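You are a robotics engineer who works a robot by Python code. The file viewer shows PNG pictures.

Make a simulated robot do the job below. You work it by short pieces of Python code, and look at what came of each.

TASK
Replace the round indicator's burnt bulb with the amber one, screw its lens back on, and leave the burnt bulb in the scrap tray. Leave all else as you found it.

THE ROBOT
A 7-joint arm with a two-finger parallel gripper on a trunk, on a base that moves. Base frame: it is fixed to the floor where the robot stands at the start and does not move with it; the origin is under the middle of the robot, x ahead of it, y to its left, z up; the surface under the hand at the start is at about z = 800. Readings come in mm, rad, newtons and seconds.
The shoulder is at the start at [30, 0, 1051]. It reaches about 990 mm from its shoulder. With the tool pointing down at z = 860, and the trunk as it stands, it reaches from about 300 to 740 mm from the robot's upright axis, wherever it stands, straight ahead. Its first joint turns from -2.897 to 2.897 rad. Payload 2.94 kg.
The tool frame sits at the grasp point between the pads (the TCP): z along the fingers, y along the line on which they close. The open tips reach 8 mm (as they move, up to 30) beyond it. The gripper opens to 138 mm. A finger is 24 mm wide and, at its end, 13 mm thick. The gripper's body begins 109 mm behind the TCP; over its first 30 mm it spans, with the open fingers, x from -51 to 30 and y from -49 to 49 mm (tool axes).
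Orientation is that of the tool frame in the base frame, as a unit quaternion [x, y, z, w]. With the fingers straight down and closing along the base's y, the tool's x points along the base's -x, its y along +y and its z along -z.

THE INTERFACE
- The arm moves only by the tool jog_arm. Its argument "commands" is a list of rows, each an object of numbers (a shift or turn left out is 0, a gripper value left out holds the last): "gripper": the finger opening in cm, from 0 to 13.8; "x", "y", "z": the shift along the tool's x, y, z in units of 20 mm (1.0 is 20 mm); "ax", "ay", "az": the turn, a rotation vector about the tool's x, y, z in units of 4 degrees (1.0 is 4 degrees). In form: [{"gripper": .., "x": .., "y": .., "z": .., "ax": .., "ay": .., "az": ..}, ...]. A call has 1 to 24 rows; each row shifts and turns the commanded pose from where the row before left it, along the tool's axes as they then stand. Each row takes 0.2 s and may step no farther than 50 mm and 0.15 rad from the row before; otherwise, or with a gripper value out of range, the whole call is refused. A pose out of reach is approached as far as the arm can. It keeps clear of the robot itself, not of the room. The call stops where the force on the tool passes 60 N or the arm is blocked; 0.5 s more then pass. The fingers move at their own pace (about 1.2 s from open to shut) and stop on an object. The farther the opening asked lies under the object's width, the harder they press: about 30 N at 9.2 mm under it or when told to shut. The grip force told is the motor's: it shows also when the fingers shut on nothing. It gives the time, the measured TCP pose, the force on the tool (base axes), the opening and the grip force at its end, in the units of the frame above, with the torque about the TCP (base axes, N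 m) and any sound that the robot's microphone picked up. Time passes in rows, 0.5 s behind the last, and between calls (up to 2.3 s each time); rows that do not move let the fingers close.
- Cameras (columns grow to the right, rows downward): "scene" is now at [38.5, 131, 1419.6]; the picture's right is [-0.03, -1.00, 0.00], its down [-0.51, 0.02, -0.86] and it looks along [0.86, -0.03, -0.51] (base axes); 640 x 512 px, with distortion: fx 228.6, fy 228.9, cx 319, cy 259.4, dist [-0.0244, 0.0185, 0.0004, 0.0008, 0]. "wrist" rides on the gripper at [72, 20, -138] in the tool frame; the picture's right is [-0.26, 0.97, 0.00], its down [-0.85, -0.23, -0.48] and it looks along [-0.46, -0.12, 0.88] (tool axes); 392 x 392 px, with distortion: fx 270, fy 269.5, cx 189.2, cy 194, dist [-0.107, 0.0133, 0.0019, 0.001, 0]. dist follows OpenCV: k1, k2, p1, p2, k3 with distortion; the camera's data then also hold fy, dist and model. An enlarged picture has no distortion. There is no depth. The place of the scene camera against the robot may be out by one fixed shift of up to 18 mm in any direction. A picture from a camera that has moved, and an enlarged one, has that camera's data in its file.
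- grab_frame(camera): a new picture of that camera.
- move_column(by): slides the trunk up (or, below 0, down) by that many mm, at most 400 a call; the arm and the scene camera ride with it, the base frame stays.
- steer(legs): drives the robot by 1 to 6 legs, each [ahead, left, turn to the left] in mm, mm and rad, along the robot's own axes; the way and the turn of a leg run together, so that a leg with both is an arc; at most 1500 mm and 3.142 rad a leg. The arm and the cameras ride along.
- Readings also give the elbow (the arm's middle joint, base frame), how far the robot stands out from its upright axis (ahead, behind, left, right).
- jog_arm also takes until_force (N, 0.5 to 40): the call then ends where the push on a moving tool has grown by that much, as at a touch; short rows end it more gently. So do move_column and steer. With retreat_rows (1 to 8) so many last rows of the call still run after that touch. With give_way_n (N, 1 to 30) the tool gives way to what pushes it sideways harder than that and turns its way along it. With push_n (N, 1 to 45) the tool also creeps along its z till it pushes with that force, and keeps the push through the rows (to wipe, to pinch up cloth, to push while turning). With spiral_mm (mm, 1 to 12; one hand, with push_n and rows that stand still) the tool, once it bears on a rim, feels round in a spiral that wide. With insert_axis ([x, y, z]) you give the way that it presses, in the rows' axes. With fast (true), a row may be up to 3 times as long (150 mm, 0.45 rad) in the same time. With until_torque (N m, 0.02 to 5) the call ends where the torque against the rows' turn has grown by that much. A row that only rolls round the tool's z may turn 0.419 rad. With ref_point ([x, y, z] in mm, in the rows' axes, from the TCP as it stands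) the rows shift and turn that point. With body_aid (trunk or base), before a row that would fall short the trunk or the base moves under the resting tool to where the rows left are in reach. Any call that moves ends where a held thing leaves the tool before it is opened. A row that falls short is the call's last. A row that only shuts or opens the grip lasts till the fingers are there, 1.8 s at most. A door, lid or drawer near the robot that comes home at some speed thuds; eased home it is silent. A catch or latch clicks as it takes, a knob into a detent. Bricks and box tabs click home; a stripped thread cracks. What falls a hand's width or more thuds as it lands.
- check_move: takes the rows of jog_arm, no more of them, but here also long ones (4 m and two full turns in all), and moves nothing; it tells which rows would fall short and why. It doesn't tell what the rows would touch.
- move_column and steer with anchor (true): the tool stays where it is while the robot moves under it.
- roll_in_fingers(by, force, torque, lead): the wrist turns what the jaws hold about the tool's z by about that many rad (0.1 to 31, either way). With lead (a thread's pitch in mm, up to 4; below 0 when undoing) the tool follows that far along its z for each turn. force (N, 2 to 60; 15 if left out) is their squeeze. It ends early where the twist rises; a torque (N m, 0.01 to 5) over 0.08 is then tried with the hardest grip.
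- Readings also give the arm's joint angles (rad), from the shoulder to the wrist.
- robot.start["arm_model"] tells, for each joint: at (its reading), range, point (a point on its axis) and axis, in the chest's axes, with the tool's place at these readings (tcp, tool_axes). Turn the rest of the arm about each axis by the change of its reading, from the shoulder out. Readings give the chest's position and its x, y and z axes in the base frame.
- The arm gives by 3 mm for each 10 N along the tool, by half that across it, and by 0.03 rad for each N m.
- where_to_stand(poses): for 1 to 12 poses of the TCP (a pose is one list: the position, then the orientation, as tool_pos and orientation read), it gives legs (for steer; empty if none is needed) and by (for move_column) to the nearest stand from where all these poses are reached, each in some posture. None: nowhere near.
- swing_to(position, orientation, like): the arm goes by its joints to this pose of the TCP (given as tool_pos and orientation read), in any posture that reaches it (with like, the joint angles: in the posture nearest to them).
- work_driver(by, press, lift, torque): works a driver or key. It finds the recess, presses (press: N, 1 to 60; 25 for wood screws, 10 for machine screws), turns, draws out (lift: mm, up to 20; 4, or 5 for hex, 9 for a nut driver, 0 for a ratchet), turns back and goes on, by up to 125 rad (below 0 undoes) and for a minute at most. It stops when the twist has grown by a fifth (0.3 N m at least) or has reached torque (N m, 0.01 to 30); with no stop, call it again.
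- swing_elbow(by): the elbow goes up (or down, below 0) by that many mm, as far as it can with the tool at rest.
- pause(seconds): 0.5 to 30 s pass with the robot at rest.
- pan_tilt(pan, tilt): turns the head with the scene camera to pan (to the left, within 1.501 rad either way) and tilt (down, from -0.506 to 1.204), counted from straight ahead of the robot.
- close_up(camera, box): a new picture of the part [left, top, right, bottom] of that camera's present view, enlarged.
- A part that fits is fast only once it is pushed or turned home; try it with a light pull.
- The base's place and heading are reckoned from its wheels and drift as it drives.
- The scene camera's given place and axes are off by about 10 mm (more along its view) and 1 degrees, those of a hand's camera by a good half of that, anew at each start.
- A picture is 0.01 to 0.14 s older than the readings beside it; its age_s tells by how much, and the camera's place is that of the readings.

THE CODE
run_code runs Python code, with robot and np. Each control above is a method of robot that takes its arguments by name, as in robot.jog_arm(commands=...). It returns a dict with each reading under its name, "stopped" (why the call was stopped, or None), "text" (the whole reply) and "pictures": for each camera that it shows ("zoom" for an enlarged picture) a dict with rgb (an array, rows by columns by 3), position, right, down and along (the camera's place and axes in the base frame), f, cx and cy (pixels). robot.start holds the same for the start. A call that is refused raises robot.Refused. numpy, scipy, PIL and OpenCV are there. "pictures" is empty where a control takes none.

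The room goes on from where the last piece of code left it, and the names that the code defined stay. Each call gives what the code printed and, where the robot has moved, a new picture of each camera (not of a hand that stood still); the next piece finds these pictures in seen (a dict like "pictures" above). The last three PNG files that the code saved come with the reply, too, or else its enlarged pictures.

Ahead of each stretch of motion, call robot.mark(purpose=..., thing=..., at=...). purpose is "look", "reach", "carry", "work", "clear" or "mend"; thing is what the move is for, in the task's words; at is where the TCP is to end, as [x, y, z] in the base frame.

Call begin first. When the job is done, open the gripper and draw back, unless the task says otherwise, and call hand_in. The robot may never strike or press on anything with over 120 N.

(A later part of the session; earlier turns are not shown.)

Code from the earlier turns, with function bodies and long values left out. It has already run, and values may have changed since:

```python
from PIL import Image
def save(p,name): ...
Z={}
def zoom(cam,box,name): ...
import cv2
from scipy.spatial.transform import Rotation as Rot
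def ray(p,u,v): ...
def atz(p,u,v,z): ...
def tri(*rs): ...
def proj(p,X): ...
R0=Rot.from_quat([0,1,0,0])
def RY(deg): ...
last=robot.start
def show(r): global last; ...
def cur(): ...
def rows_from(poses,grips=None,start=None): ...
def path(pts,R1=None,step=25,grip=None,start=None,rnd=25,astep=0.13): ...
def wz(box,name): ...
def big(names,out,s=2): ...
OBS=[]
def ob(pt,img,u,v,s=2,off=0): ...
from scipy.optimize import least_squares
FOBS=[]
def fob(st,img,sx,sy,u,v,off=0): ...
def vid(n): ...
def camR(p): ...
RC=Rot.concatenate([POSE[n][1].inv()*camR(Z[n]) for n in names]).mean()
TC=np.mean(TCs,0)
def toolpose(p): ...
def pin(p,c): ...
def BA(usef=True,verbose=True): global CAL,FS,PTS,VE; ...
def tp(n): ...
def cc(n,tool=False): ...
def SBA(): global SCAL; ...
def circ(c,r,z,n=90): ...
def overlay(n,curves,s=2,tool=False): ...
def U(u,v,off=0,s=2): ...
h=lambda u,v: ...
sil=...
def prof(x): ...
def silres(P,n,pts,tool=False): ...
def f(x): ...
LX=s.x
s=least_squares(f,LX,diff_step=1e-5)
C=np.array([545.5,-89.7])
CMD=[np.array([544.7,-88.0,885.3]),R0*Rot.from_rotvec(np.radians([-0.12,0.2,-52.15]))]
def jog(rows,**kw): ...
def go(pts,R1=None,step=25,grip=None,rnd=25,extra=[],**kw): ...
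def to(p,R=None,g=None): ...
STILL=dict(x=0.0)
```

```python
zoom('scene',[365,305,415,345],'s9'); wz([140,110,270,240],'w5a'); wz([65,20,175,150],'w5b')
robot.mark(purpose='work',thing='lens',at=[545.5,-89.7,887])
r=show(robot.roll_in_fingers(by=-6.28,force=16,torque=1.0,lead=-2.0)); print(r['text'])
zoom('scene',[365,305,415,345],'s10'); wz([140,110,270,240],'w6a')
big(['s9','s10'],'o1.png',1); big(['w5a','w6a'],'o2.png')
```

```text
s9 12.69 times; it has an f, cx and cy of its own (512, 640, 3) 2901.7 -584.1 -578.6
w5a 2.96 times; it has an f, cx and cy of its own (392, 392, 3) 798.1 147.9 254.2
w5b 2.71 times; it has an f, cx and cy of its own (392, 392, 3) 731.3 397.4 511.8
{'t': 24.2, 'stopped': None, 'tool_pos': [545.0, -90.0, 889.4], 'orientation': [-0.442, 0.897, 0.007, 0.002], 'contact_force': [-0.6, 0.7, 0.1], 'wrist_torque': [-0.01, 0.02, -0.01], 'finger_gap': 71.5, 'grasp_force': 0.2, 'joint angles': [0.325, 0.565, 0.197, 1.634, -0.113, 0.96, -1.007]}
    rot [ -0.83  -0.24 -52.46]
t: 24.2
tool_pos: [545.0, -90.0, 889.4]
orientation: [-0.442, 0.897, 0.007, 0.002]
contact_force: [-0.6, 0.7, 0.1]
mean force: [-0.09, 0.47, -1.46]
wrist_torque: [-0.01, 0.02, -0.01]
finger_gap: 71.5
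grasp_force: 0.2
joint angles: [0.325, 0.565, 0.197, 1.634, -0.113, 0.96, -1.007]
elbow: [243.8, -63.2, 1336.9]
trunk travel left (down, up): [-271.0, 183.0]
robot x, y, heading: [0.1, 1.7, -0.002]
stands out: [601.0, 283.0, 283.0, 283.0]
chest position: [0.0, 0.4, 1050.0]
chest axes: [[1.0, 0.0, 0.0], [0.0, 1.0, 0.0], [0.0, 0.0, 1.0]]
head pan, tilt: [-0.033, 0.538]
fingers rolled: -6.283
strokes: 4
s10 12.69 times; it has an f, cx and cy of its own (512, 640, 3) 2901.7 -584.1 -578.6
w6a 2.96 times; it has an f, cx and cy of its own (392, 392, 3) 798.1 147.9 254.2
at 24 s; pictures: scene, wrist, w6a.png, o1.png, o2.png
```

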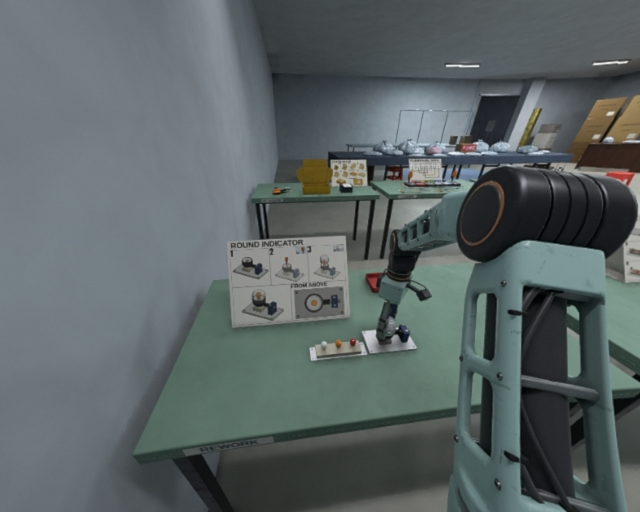

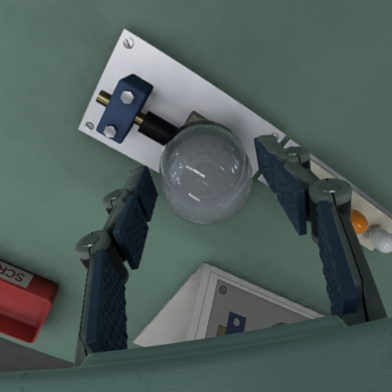

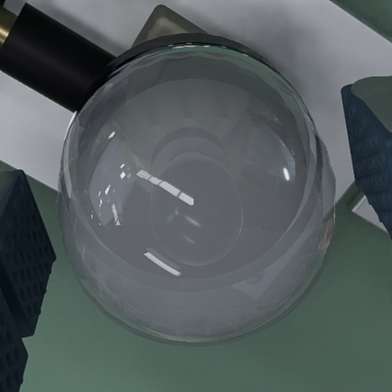

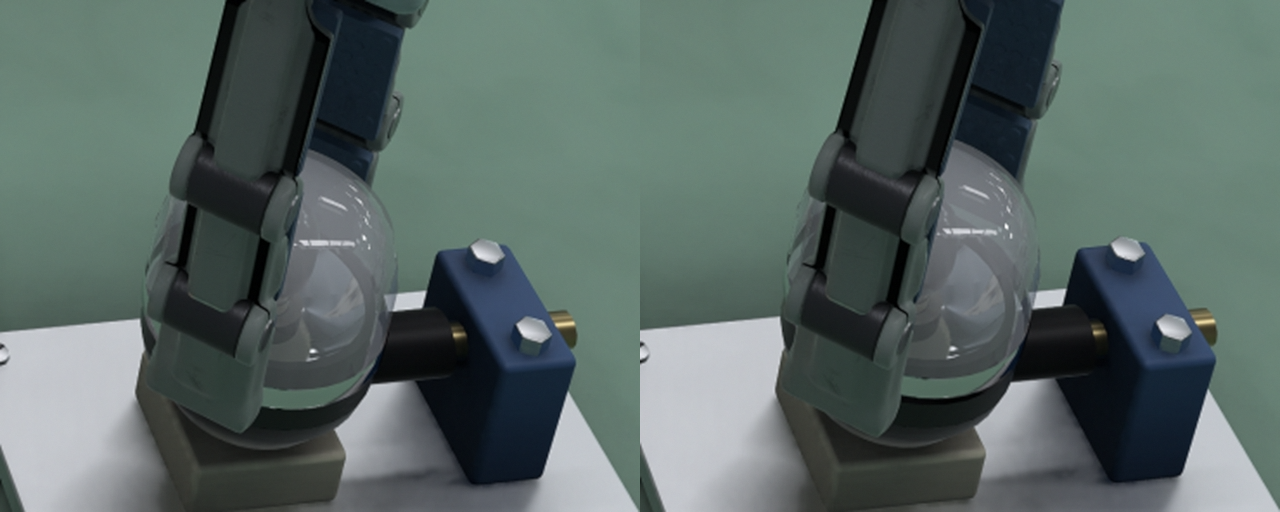

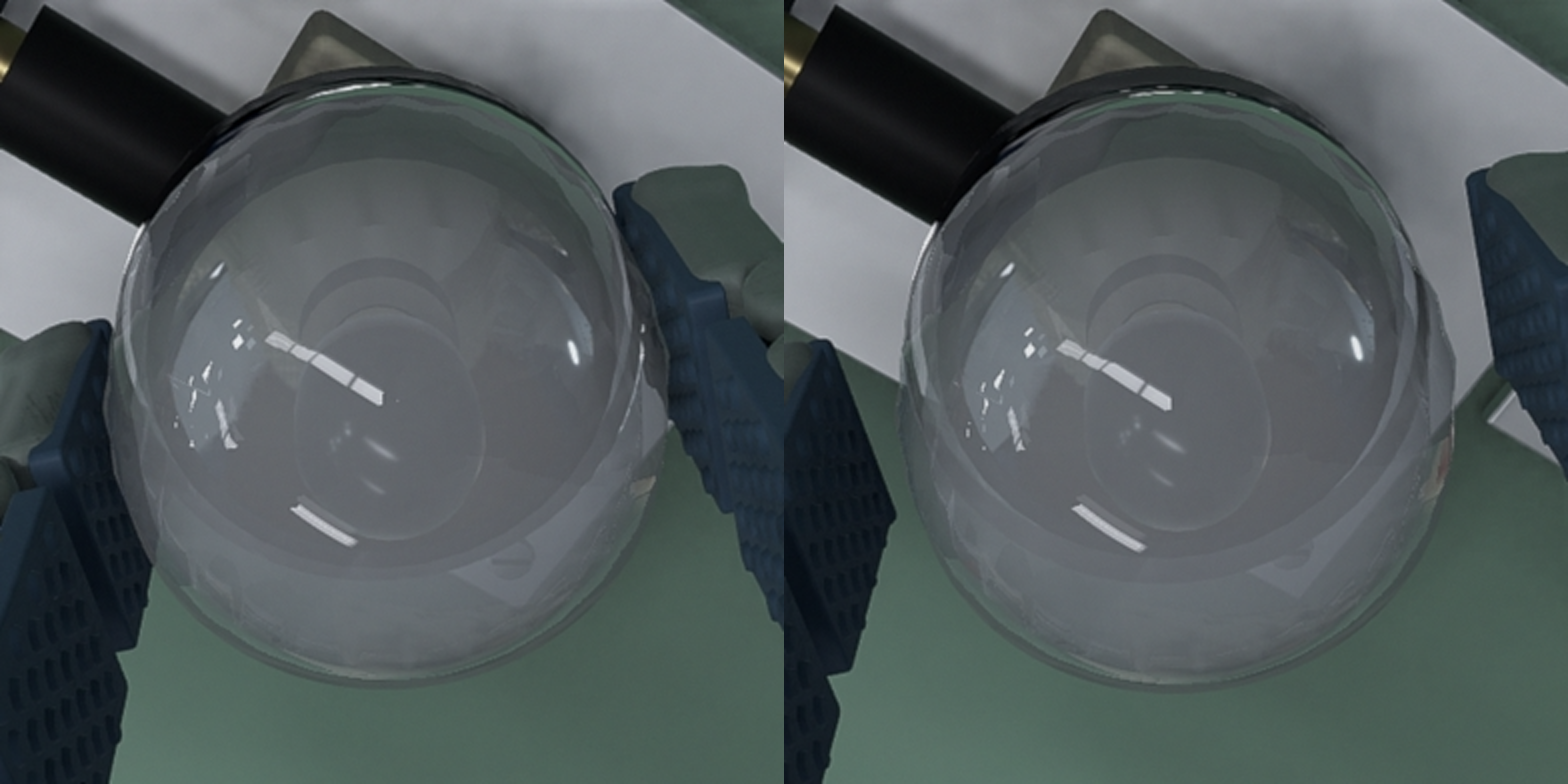

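```python
def shift(a,b,box,m=25):
    A=cv2.cvtColor(Z[a]['rgb'],cv2.COLOR_RGB2GRAY).astype(np.float32);B=cv2.cvtColor(Z[b]['rgb'],cv2.COLOR_RGB2GRAY).astype(np.float32)
    l,t,r_,b_=box; k=4
    T=cv2.resize(A[t:b_,l:r_],None,fx=k,fy=k,interpolation=cv2.INTER_CUBIC); S=cv2.resize(B[t-m:b_+m,l-m:r_+m],None,fx=k,fy=k,interpolation=cv2.INTER_CUBIC)
    M=cv2.matchTemplate(S,T,cv2.TM_CCOEFF_NORMED); _,v,_,p=cv2.minMaxLoc(M); return np.array(p)/k-m,v
print(shift('s9','s10',(460,230,560,360)),shift('s9','s10',(280,370,365,414)),np.diff(proj(cc('s9'),[[517,-89,852],[517,-89,853]]),axis=0))
r=show(robot.roll_in_fingers(by=-12.56,force=16,lead=-3.0)); print(r['text'])
zoom('scene',[365,305,415,345],'s11'); wz([140,110,270,240],'w7a'); wz([65,20,175,150],'w7b')
big(['s9','s11'],'o1.png',1); big(['w5a','w7a'],'o2.png')
```

```text
(array([ 0. , -2.5]), 0.99833083152771) (array([  5.75, -11.5 ]), 0.9268470406532288) [[ 0.66 -2.83]]
{'t': 43.9, 'stopped': 'it has come off its thread and is still held', 'tool_pos': [544.3, -90.7, 897.0], 'orientation': [1.0, 0.025, -0.003, -0.006], 'contact_force': [0.1, 0.5, -1.2], 'wrist_torque': [-0.01, -0.01, -0.02], 'finger_gap': 57.7, 'grasp_force': 29.5, 'joint angles': [0.768, 0.709, 0.855, 1.627, -0.574, 1.086, -2.944]}
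    rot [  0.53   1.06 177.13]
t: 43.9
tool_pos: [544.3, -90.7, 897.0]
orientation: [1.0, 0.025, -0.003, -0.006]
contact_force: [0.1, 0.5, -1.2]
wrist_torque: [-0.01, -0.01, -0.02]
finger_gap: 57.7
grasp_force: 29.5
joint angles: [0.768, 0.709, 0.855, 1.627, -0.574, 1.086, -2.944]
elbow: [228.5, -156.3, 1310.1]
trunk travel left (down, up): [-270.0, 184.0]
robot x, y, heading: [0.1, 1.7, -0.002]
stands out: [643.0, 283.0, 283.0, 283.0]
chest position: [0.0, 0.4, 1049.5]
chest axes: [[1.0, 0.0, 0.0], [0.0, 1.0, 0.0], [0.0, 0.0, 1.0]]
head pan, tilt: [-0.033, 0.538]
fingers rolled: -8.552
strokes: 4
stopped: it has come off its thread and is still held
s11 12.69 times; it has an f, cx and cy of its own (512, 640, 3) 2901.7 -584.1 -578.6
w7a 2.96 times; it has an f, cx and cy of its own (392, 392, 3) 798.1 147.9 254.2
w7b 2.71 times; it has an f, cx and cy of its own (392, 392, 3) 731.3 397.4 511.8
at 44 s; pictures: scene, wrist, w7b.png, o1.png, o2.png
```

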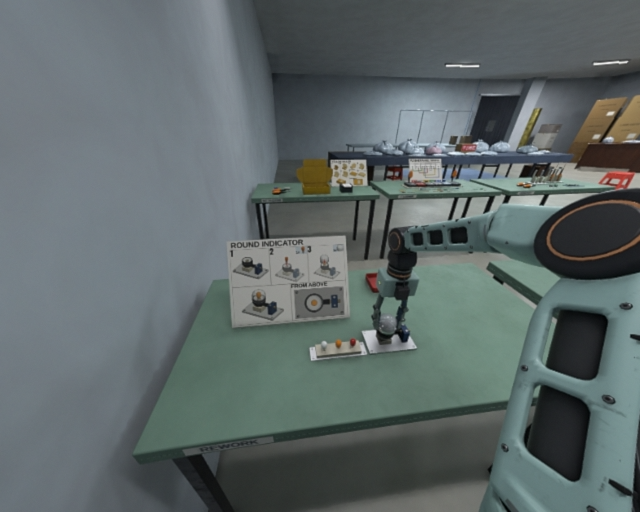

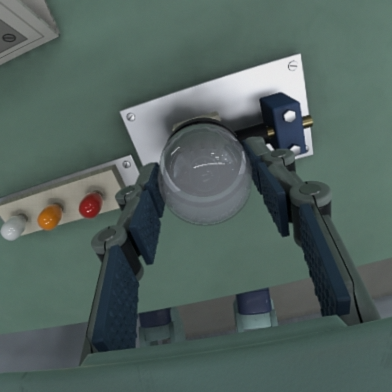

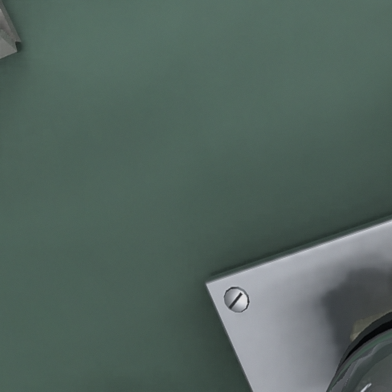

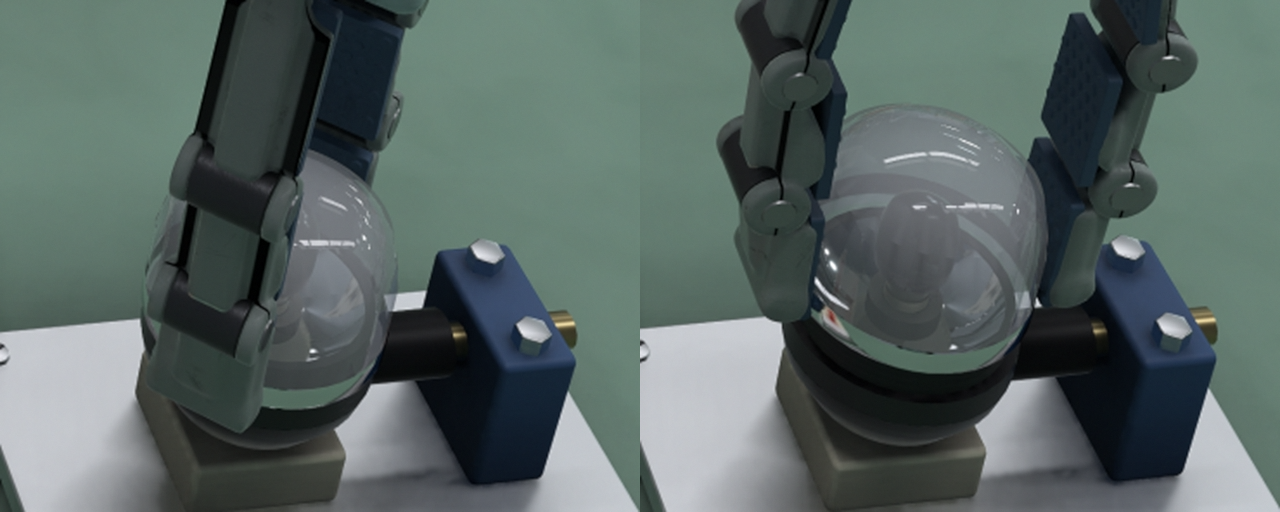

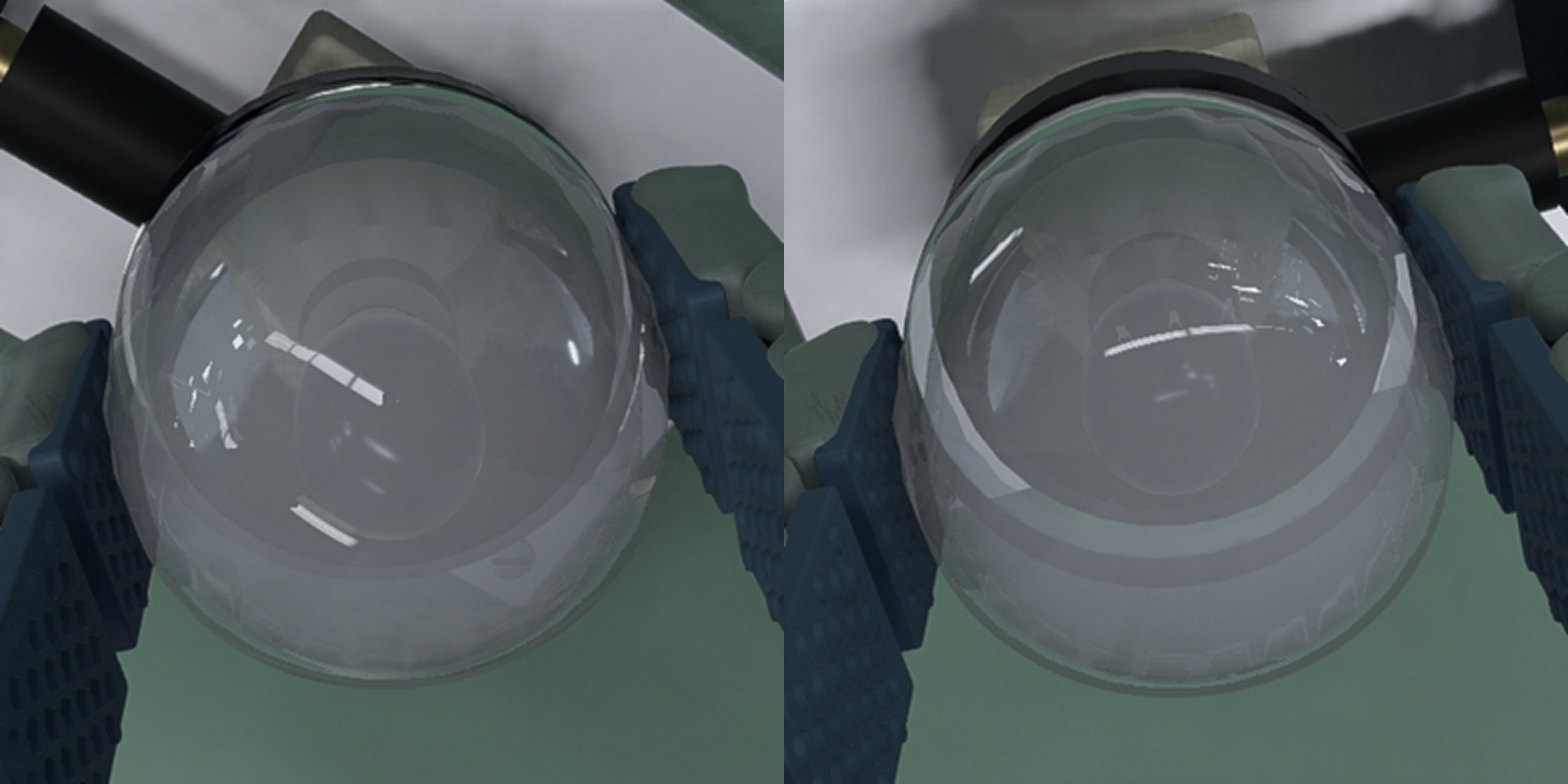

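```python
wz([235,48,335,165],'w7c'); wz([85,100,165,185],'w7d'); wz([0,150,140,260],'w7e'); wz([22,185,78,241],'w7f'); wz([0,10,70,75],'w7card')
zoom('scene',[305,330,375,366],'s12')
big(['w7c','w7d'],'o1.png'); big(['w7e','w7f'],'o2.png'); big(['w5b','w7card'],'o3.png')
```

```text
w7c 3.06 times; it has an f, cx and cy of its own (392, 392, 3) 827.0 -113.6 481.2
w7d 4.43 times; it has an f, cx and cy of its own (392, 392, 3) 1196.8 488.5 432.0
w7e 2.57 times; it has an f, cx and cy of its own (392, 392, 3) 693.5 518.7 166.5
w7f 6.32 times; it has an f, cx and cy of its own (392, 392, 3) 1705.2 1108.4 71.0
w7card 4.38 times; it has an f, cx and cy of its own (392, 392, 3) 1183.9 940.5 929.3
s12 9.10 times; it has an f, cx and cy of its own (512, 640, 3) 2079.4 128.5 -551.4
at 44 s; pictures: o1.png, o2.png, o3.png
```

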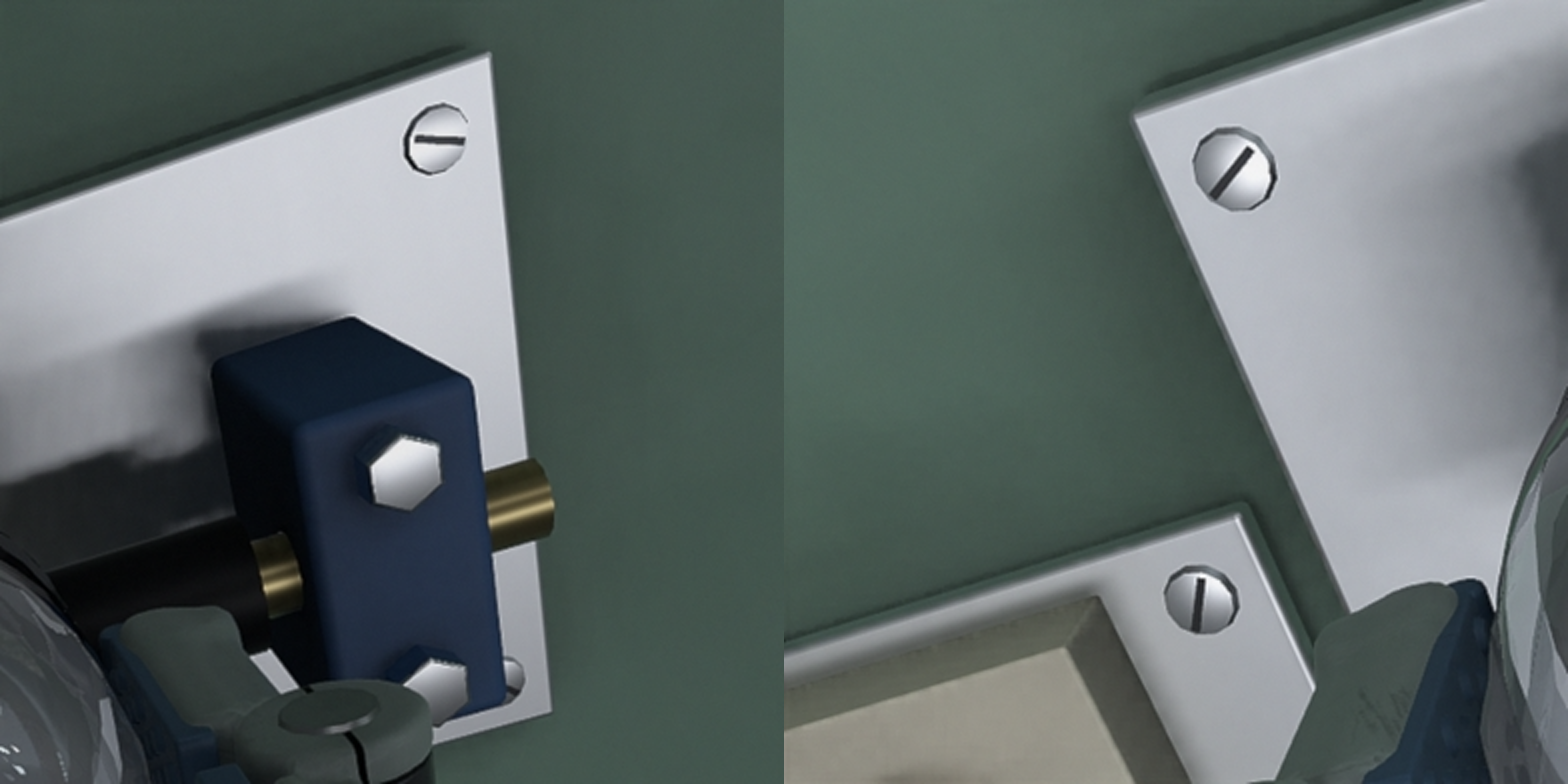

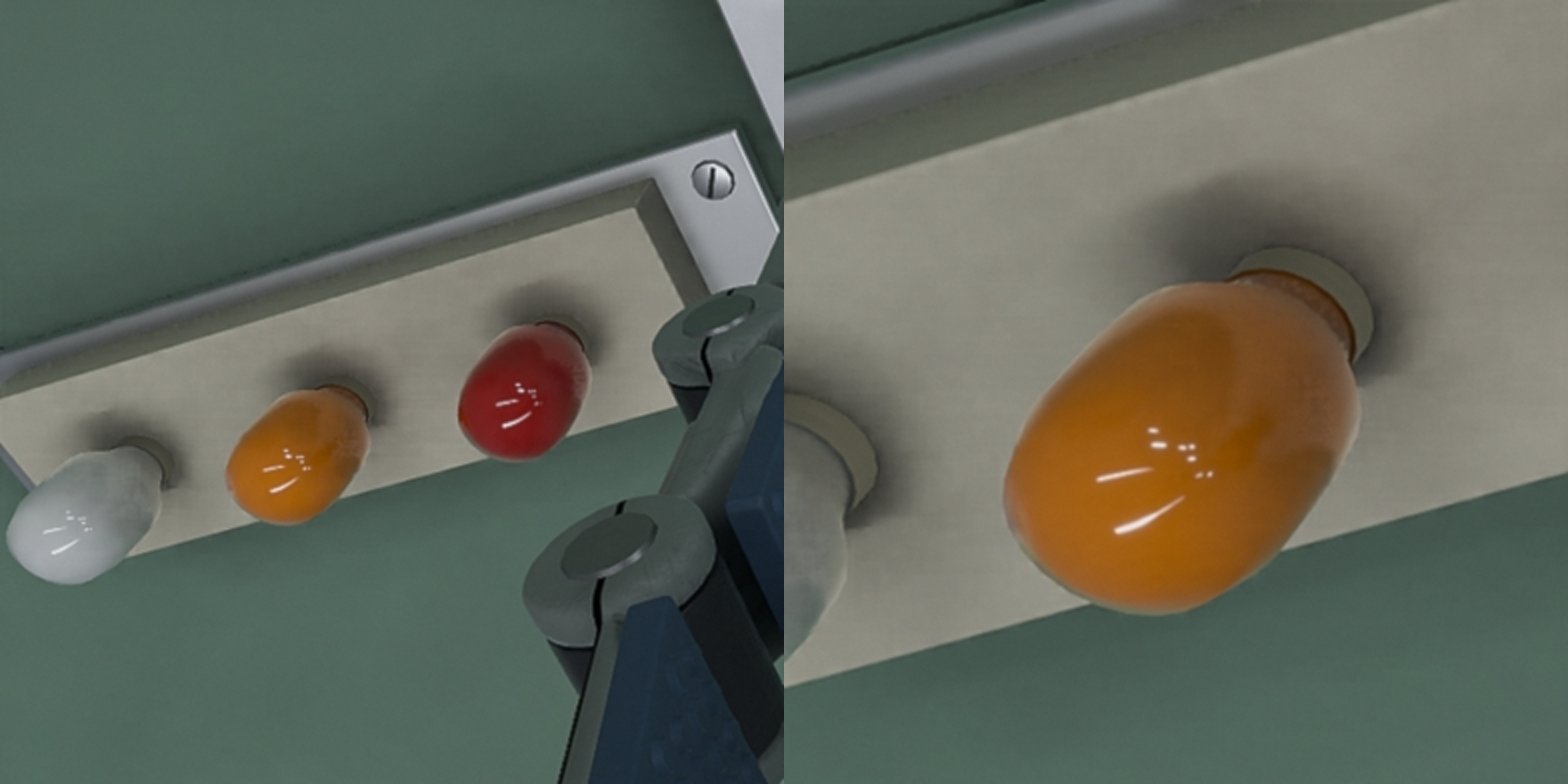

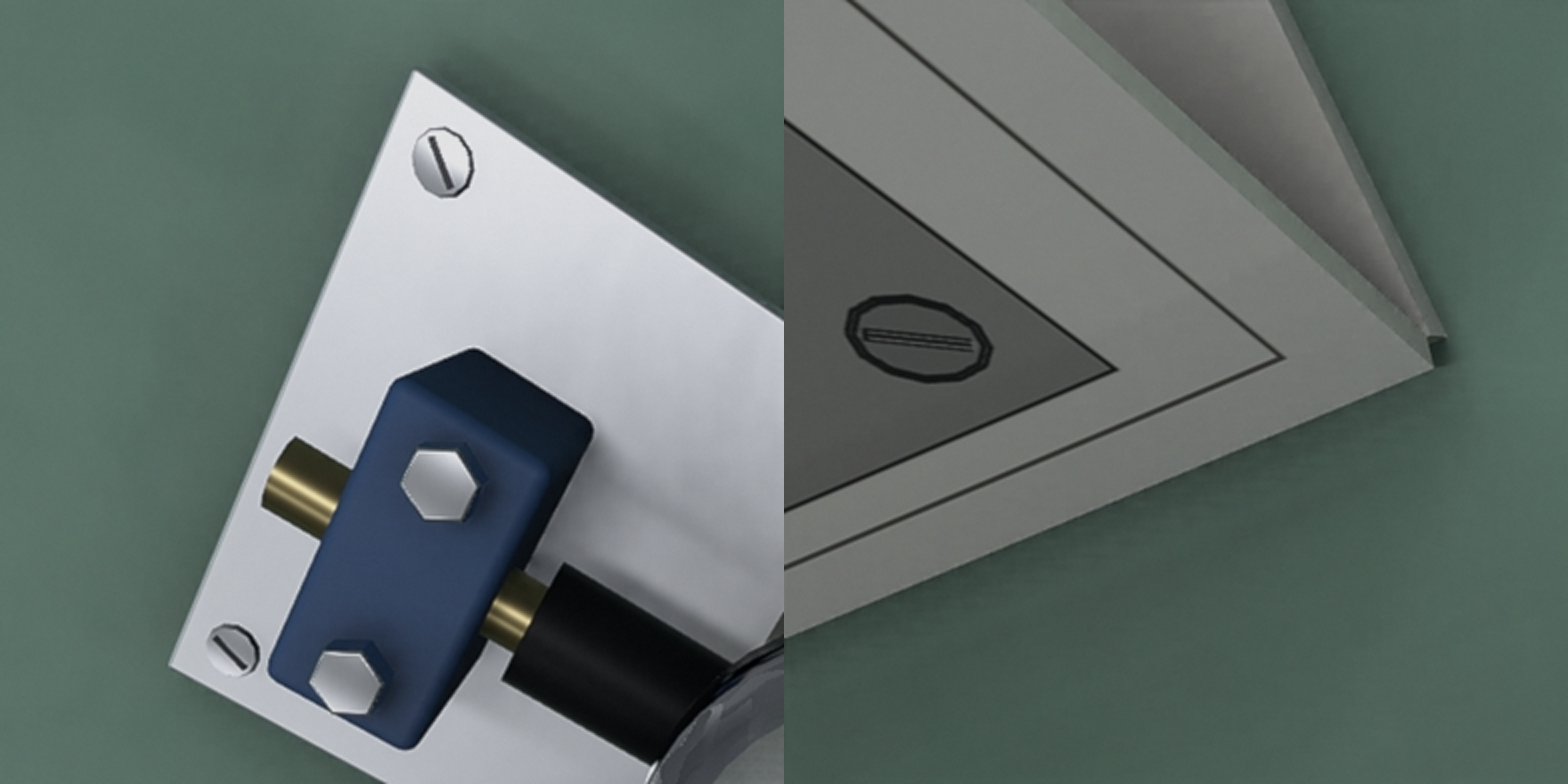

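```python
ob('NR','w5b',443,162); ob('FR','w5b',233,650); ob('bN','w5b',440,485); ob('bF','w5b',346,682); ob('cNR','w5b',414,68); ob('cFR','w5b',168,665); ob('FL','w5a',508,557)
ob('FR','w7c',436,139); ob('cFR','w7c',491,53); ob('bF','w7c',406,472); ob('cNR','w7c',552,712); ob('FL','w7d',1235,169,2,784); ob('cFL','w7d',1133,117,2,784); ob('rFR','w7d',1202,600,2,784); ob('k0','w7card',918.5,339,2,784)
fob('t58','w7a',1,-1,897-784,322); fob('t58','w7a',1,1,1397-784,189); fob('b58','w7a',1,-1,845-784,453); fob('b58','w7a',1,1,1477-784,290); fob('b58','w7a',-1,-1,922-784,645); fob('b58','w7a',-1,1,1502-784,512)
BA(); SBA()
H,_=cv2.findHomography(np.array([[74,146.5],[557,110],[572,366],[89.5,408]],float),np.array([PTS[k][:2] for k in ['FL','FR','NR','NL']])); print(h(265,262.5))
s=least_squares(f,LX,diff_step=1e-5); print(s.x); LX=s.x
print('amber',tri(ray(cc('w7f'),*U(1182,447,784)),ray(cc('s2'),305.5,220)))
print('table', [atz(cc('s3'),*a,797) for a in [(134,457),(561,411)]])
print('tray',[atz(cc('s5'),*a,825) for a in [(113,168),(412,147),(526,291),(192,320)]])
print('card',[atz(cc('s7'),*a,797) for a in [(638,432)]])
for n in ['w5a','w7a']:
    t,R=tp(n); print(t,R.apply([0,0,1]))
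```

```text
cost 117.52869283183301 dof 142 cal [ 0.63 -9.52  1.57 -0.67 -0.21  0.02] sd [0.28 0.18 0.6  0.06 0.05 0.06]
{'w1': array([-0.07, -0.1 , -0.03,  0.08,  0.01,  0.06]), 'w2': array([ 0.16, -0.37, -0.44,  0.07,  0.1 ,  0.06]), 'w3': array([-0.03,  0.48,  0.13, -0.06,  0.  , -0.08]), 'w4': array([-0.7 ,  0.27,  0.25,  0.02, -0.08,  0.04]), 'w5': array([ 0.05,  0.22,  0.29, -0.03, -0.06, -0.06]), 'w7': array([ 0.59, -0.5 , -0.2 , -0.07,  0.02,  0.05])}
{'b138': array([ 12.06,  71.19, -21.65]), 'b58': array([11.84, 30.48, -0.23]), 'b90': array([11.94, 46.78, -4.62]), 'm90': array([ 11.71,  47.8 , -45.35]), 't138': array([12.13, 69.7 , 10.3 ]), 't58': array([10.58, 29.47, 34.95]), 't90': array([11.98, 45.38, 27.44])}
FL [576.08 -35.14 804.31] [0.2  0.22 0.75]
FR [ 588.66 -173.87  804.29] [0.22 0.22 0.74]
NL [502.11 -41.94 804.3 ] [0.2  0.22 0.75]
NR [ 514.9  -180.62  804.3 ] [0.2  0.21 0.75]
bF [ 562.77 -154.18  852.77] [0.18 0.18 0.71]
bN [ 536.88 -156.55  852.77] [0.18 0.18 0.72]
cFL [582.69 -27.2  803.92] [0.21 0.23 0.75]
cFR [ 596.73 -180.69  803.9 ] [0.23 0.23 0.75]
cNL [494.02 -35.42 803.92] [0.2  0.23 0.75]
cNR [ 508.23 -188.73  803.94] [0.2  0.21 0.75]
k0 [659.7   32.84 819.27] [0.34 0.39 0.83]
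k1 [672.16 135.1  856.06] [1.52 1.82 1.93]
k2 [687.54  62.04 867.77] [1.92 1.62 2.16]
l0 [ 795.77 -148.54  800.36] [1.78 0.39 1.66]
l1 [ 795.64 -148.47  820.45] [1.6  0.39 1.44]
l2 [ 799.73 -218.34  803.19] [2.34 0.6  2.15]
l3 [ 802.69 -218.57  820.42] [2.31 0.6  2.02]
rFR [532.98 -15.94 800.13] [0.2  0.25 0.81]
rNR [500.95 -18.78 800.12] [0.22 0.27 0.82]
scene [ 3.12  8.53 -5.74  0.09  0.09 -0.21] 19.32341230056256
[543.82 -90.59]
[543.85 -90.46  29.21 869.65  29.56   2.36]
amber (array([509.68,  62.29, 832.66]), [0.34, 0.34])
table [array([493.62, -35.46, 797.  ]), array([ 507.41, -188.94,  797.  ])]
tray [array([ 898.83, -104.7 ,  825.  ]), array([ 911.37, -238.65,  825.  ]), array([ 807.65, -251.73,  825.  ]), array([ 792.81, -113.65,  825.  ])]
card [array([651.23,  10.46, 797.  ])]
[545.11 -89.1  885.21] [-0.  0. -1.]
[543.31 -90.33 896.96] [-0.01  0.01 -1.  ]
at 44 s; pictures: none, as the robot has not moved
```

```python
FOBS[:]=[o for o in FOBS if o[0]!='t58']
def BA(usef=True,verbose=True):
    global CAL,PTS,VE,FS
    pts=[k for k in sorted({o[0] for o in OBS}) if len({vid(o[1]) for o in OBS if o[0]==k})>1]
    views=sorted({vid(o[1]) for o in OBS}); sets=sorted({o[0] for o in FOBS})
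    X0=[PTS[k] if k in PTS else tri(*[ray(cc(i),u,v) for p,i,u,v in OBS if p==k])[0] for k in pts]
    F0=[[12,int(s[1:])/2,10] for s in sets]
    TP={o[1]:toolpose(Z[o[1]]) for o in OBS}; TP={k:(a,b.as_matrix()) for k,(a,b) in TP.items()}
    def unpack(x):
        a=6+6*len(views); b=a+3*len(pts)
        return x[:6],dict(zip(views,x[6:a].reshape(-1,6))),dict(zip(pts,x[a:b].reshape(-1,3))),dict(zip(sets,x[b:].reshape(-1,3)))
    def res(x):
        c,ve,P,F=unpack(x); out=[c[:3]/6,[(F['t138'][2]-7.6)/0.4],c[3:]/0.5]
        Rc=(RC*Rot.from_rotvec(np.radians(c[3:]))).as_matrix(); tc=TC+c[:3]
        VR={v:Rot.from_rotvec(np.radians(e[3:])).as_matrix() for v,e in ve.items()}
        for v in views: out+=[ve[v][:3]/0.45,ve[v][3:]/0.08]
        for k,i,u,v in OBS:
            if k not in P: continue
            t,R=TP[i]; R=R@VR[vid(i)]; t=t+ve[vid(i)][:3]
            q=Rc.T@(R.T@(P[k]-t)-tc); out.append((pin(Z[i],q)-[u,v])/Z[i]['f']/0.0005)
        for s,i,sx,sy,u,v in FOBS:
            q=Rc.T@(F[s]*[sx,sy,1]-tc); out.append((pin(Z[i],q)-[u,v])/Z[i]['f']/(0.002 if usef else 1))
        for s in sets:
            if s[0] in 'tb': out.append([(F[s][1]-int(s[1:])/2-0.3)/0.7])
        for g in (['NR','NL','FR','FL'],['cNR','cNL','cFR','cFL'],['bN','bF'],['rNR','rFR','rNL','rFL']):
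            z=np.array([P[k][2] for k in g if k in P]); out.append((z-z.mean())/0.1)
        return np.concatenate(out)
    s=least_squares(res,np.r_[CAL,np.zeros(6*len(views)),np.ravel(X0),np.ravel(F0)])
    CAL,VE,PTS,FS=unpack(s.x); sd=np.sqrt(np.diag(np.linalg.inv(s.jac.T@s.jac)))
    print('cost',2*s.cost,'dof',len(s.fun)-len(s.x),'cal',CAL,'sd',sd[:6]); print(VE)
    if verbose:
        print(FS); SD=unpack(sd)[2]
        for k in pts: print(k,PTS[k],SD[k])
BA(verbose=False); SBA(); print(FS,PTS['cNL'],PTS['bN'])
s=least_squares(f,LX,diff_step=1e-5); print(s.x); LX=s.x
for n,pts_ in [('w5a',[(385,689),(103,400),(668,400),(180,595),(600,595)]),('w7a',[(1172-784,697),(893-784,405),(1456-784,410),(970-784,605),(1385-784,603)])]:
    def g(x):
        P=np.vstack([circ(x[:2],r_,x[2]+(855-z)) for r_,z in prof(LX)]); return silres(P,n,[U(*a) for a in pts_],True)
    q=least_squares(g,[0.1,0.1,30],diff_step=1e-3); print(n,q.x,q.fun)
print('edge',atz(seen['scene'],400,420,800))
Image.fromarray(np.hstack([overlay(n,[circ([0,0],29.2,z) for z in (30,)],tool=True) for n in ('w5a','w7a')])).save('o1.png')
Image.fromarray(overlay('s11',[circ(LX[:2],29.2,z) for z in (855,867)])).save('o2.png')
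```

```text
cost 86.71786811520161 dof 141 cal [ 0.34 -9.68 -0.53 -0.67 -0.18 -0.01] sd [0.34 0.2  0.73 0.06 0.06 0.06]
{'w1': array([-0.08, -0.12, -0.16,  0.06,  0.  ,  0.04]), 'w2': array([ 0.11, -0.53, -0.74,  0.03,  0.07,  0.04]), 'w3': array([-0.09,  0.55,  0.17, -0.04,  0.04, -0.07]), 'w4': array([-0.87,  0.31,  0.41,  0.05, -0.06,  0.04]), 'w5': array([-0.08,  0.25,  0.47, -0.02, -0.05, -0.06]), 'w7': array([ 1.01, -0.45, -0.16, -0.03, -0.01,  0.04])}
scene [ 3.48  8.38 -4.17  0.11  0.07 -0.23] 17.598734335114774
{'b138': array([ 12.01,  70.9 , -24.22]), 'b58': array([11.79, 30.35, -2.93]), 'b90': array([11.89, 46.59, -7.28]), 'm90': array([ 11.66,  47.59, -47.85]), 't138': array([12.08, 69.42,  7.6 ]), 't90': array([11.93, 45.2 , 24.64])} [494.14 -35.35 806.23] [ 537.07 -156.35  855.  ]
[543.92 -90.3   29.17 871.96  29.39   2.39]
w5a [ 1.43 -0.09 30.51] [ 0.32  0.99 -0.83 -1.48  1.01]
w7a [ 0.29  0.08 30.69] [ 0.63  0.64 -0.33 -1.14  0.21]
edge [306.78 -75.11 800.  ]
at 44 s; pictures: o1.png, o2.png
```

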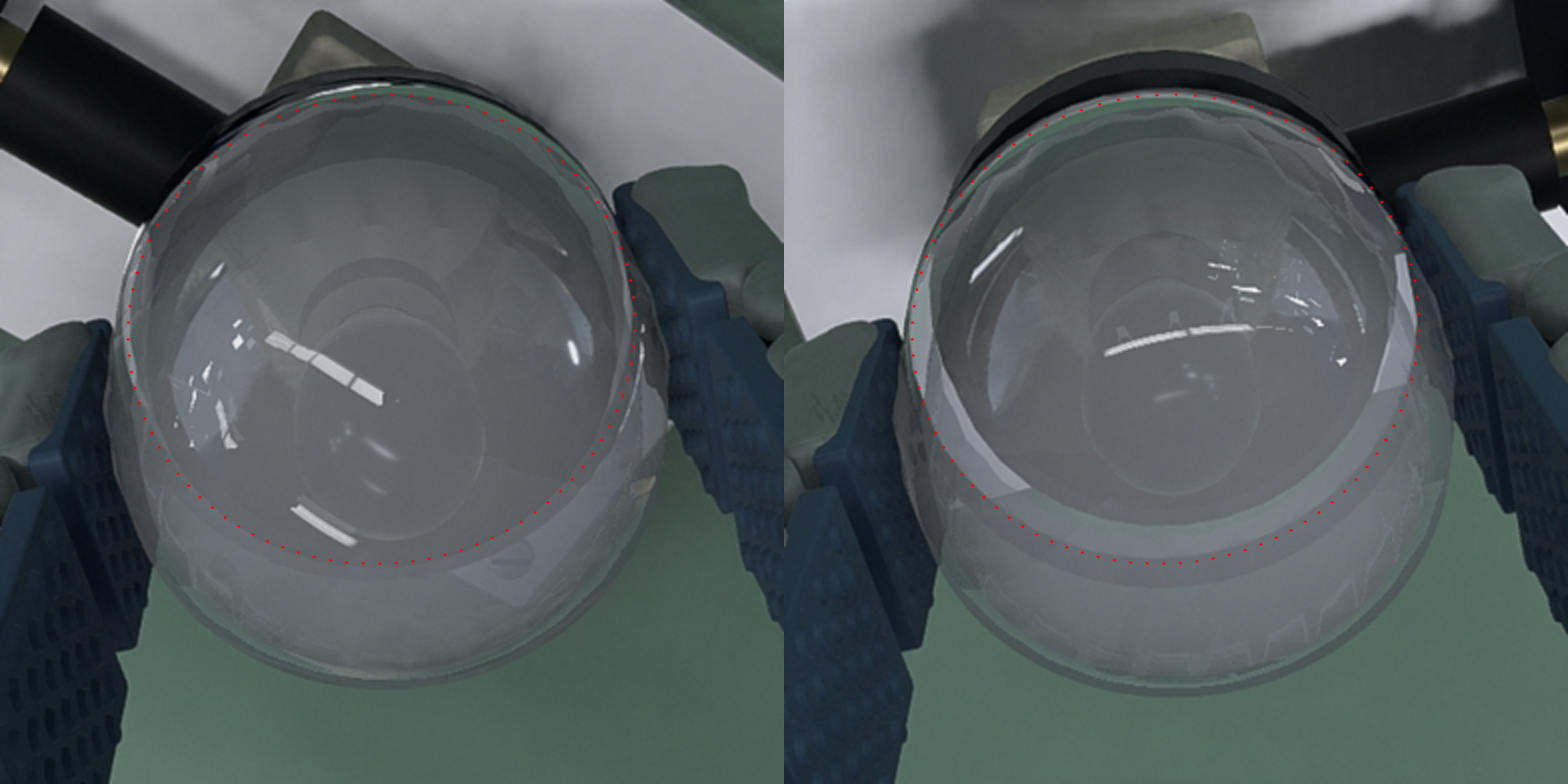

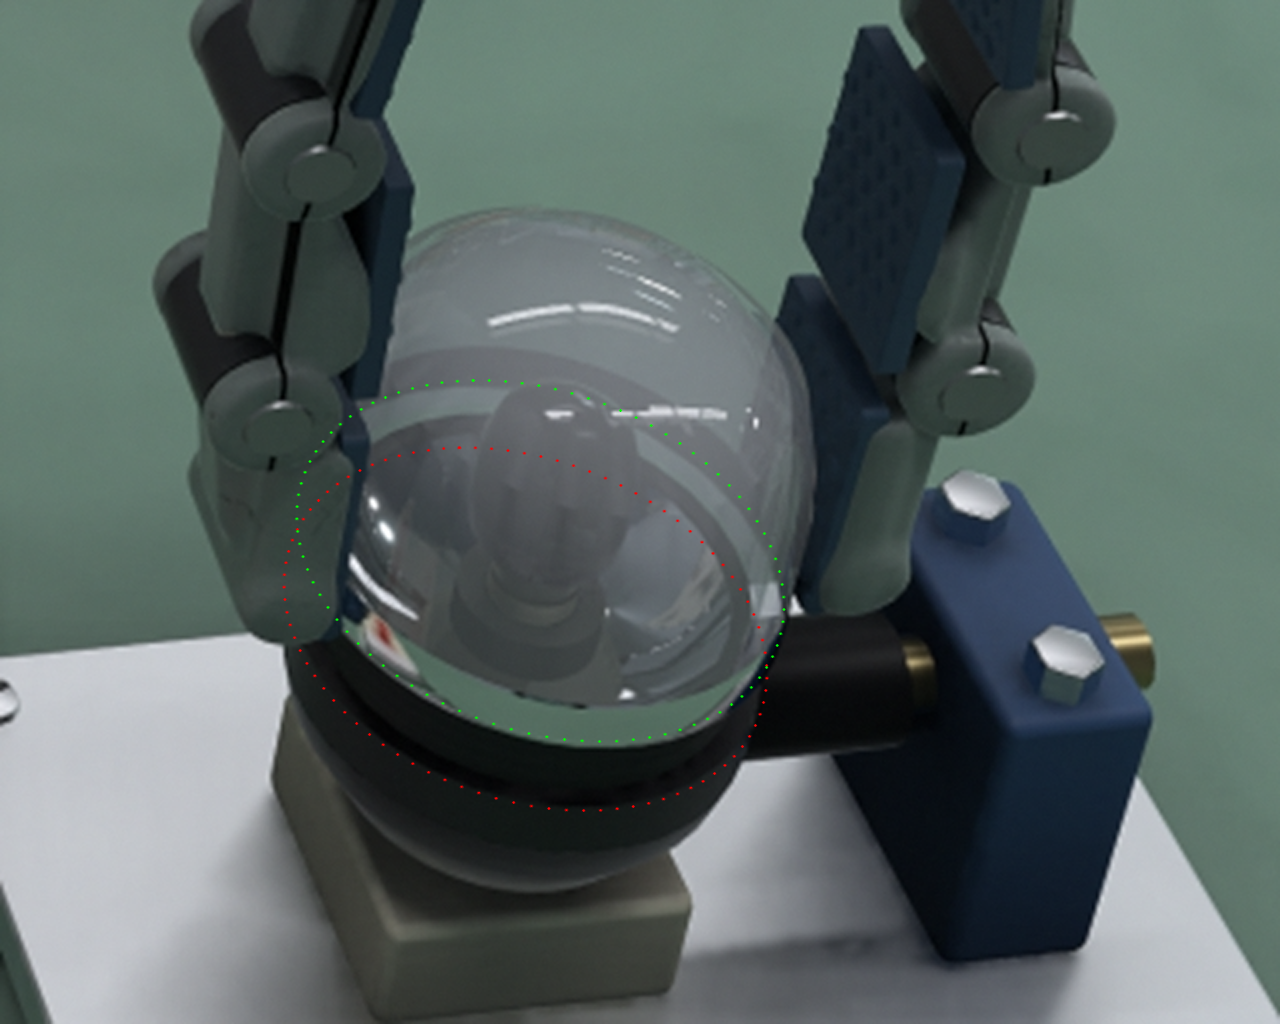

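```python
CMD[:]=[np.array([544.3,-90.7,897.0]),tp('w7a')[1]]
LP=np.array([432.,-95.])
robot.mark(purpose='carry',thing='lens',at=[432,-95,830.5])
Rl=Rot.from_rotvec([0,0,np.radians(-93)])*CMD[1]
rows=path([[544.2,-90.6,952],[LP[0],LP[1],952],[LP[0],LP[1],836]],Rl,step=18,start=tuple(CMD),rnd=30)
print(len(rows),robot.check_move(commands=rows)['text'])
r=jog(rows)
if not r['stopped']: r=go([[LP[0],LP[1],829]],step=1.5,until_force=3)
wz([140,110,270,240],'w8a'); zoom('scene',[365,305,415,345],'s13'); zoom('scene',[365,335,445,399],'s14')
```

```text
16 every row is in reach
{'t': 47.6, 'stopped': None, 'tool_pos': [432.2, -95.1, 836.6], 'orientation': [-0.706, 0.708, 0.0, 0.006], 'contact_force': [0.1, 0.9, -0.2], 'wrist_torque': [0.04, -0.02, 0.01], 'finger_gap': 57.7, 'grasp_force': 29.9, 'joint angles': [0.674, 0.452, 0.511, 2.091, -0.333, 0.672, -1.51]}
    rot [  0.    -0.76 -89.84]
    cmd [432. -95. 836.] [  0.25  -0.79 -89.78] F tool [-0.9  -0.1   0.21]
{'t': 49.6, 'stopped': "stopped in row 6: the force on the tool changed by as much as was asked; the commanded pose now lies on the row's line, as far along as the tool got", 'tool_pos': [431.0, -96.1, 832.0], 'orientation': [-0.706, 0.708, 0.0, 0.006], 'contact_force': [0.1, 0.5, -0.7], 'wrist_torque': [-0.03, -0.02, 0.03], 'finger_gap': 57.7, 'grasp_force': 29.4, 'joint angles': [0.667, 0.466, 0.503, 2.093, -0.346, 0.658, -1.503]}
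    rot [  0.    -0.76 -89.84]
    cmd [431.  -96.1 832. ] [  0.    -0.76 -89.84] F tool [-0.49 -0.09  0.71]
w8a 2.96 times; it has an f, cx and cy of its own (392, 392, 3) 798.1 147.9 254.2
s13 12.69 times; it has an f, cx and cy of its own (512, 640, 3) 2901.7 -584.1 -578.6
s14 7.92 times; it has an f, cx and cy of its own (512, 640, 3) 1810.7 -364.6 -599.5
at 50 s; pictures: scene, wrist, w8a.png, s13.png, s14.png
```

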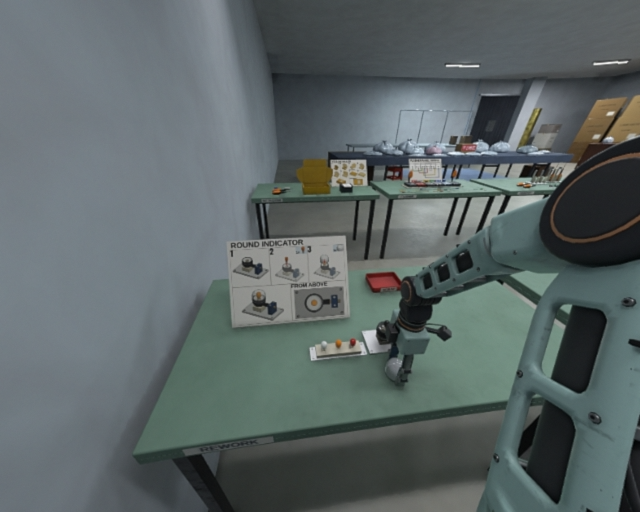

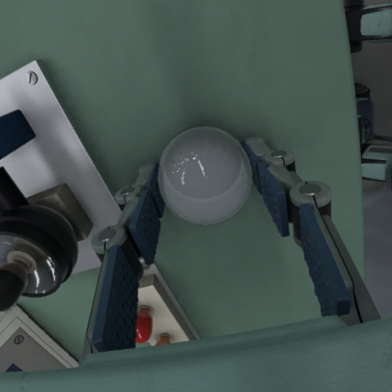

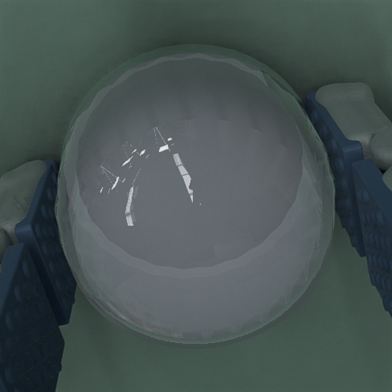

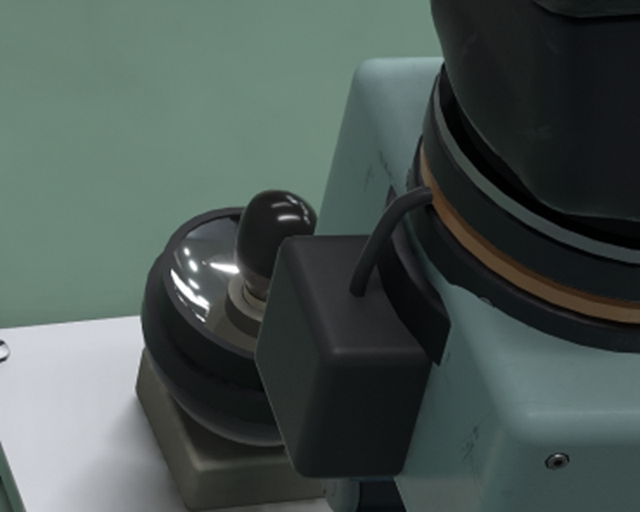

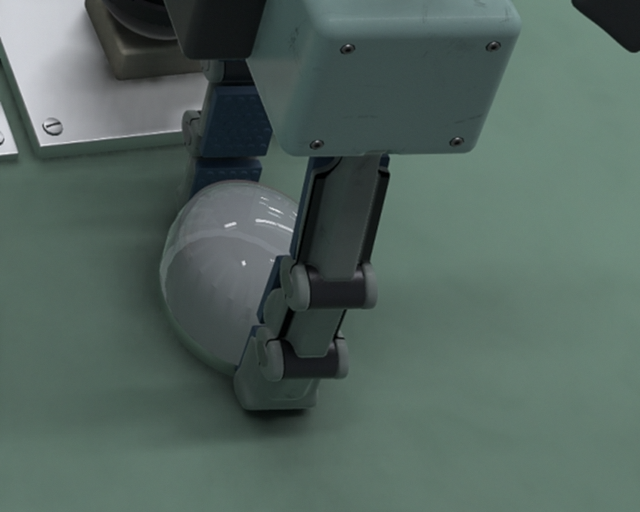

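```python
wz([0,225,75,320],'w8b')
C=LX[:2].copy()
A=tri(ray(cc('w7f'),*U(1182,447,784)),ray(cc('s2'),305.5,220))[0]; print(A)
Image.fromarray(np.hstack([overlay('w8b',[circ(C,9.5,z) for z in (870,880)]+[circ(C,9.5,855),circ(C,26,865)]),overlay('w7f',[circ(A,9.5,z) for z in (830,840)]+[circ(A,6,815)])])).save('o1.png')
Image.fromarray(overlay('s13',[circ(C,9.5,z) for z in (870,880)]+[circ(C,9.5,855),circ(C,26,865)])).save('o2.png')
Image.fromarray(overlay('s2',[circ(A,9.5,z) for z in (830,840)]+[circ(A,6,815)])).save('o3.png')
```

```text
w8b 3.73 times; it has an f, cx and cy of its own (392, 392, 3) 1007.2 797.7 -118.2
[509.68  62.29 835.02]
at 50 s; pictures: o1.png, o2.png, o3.png
```

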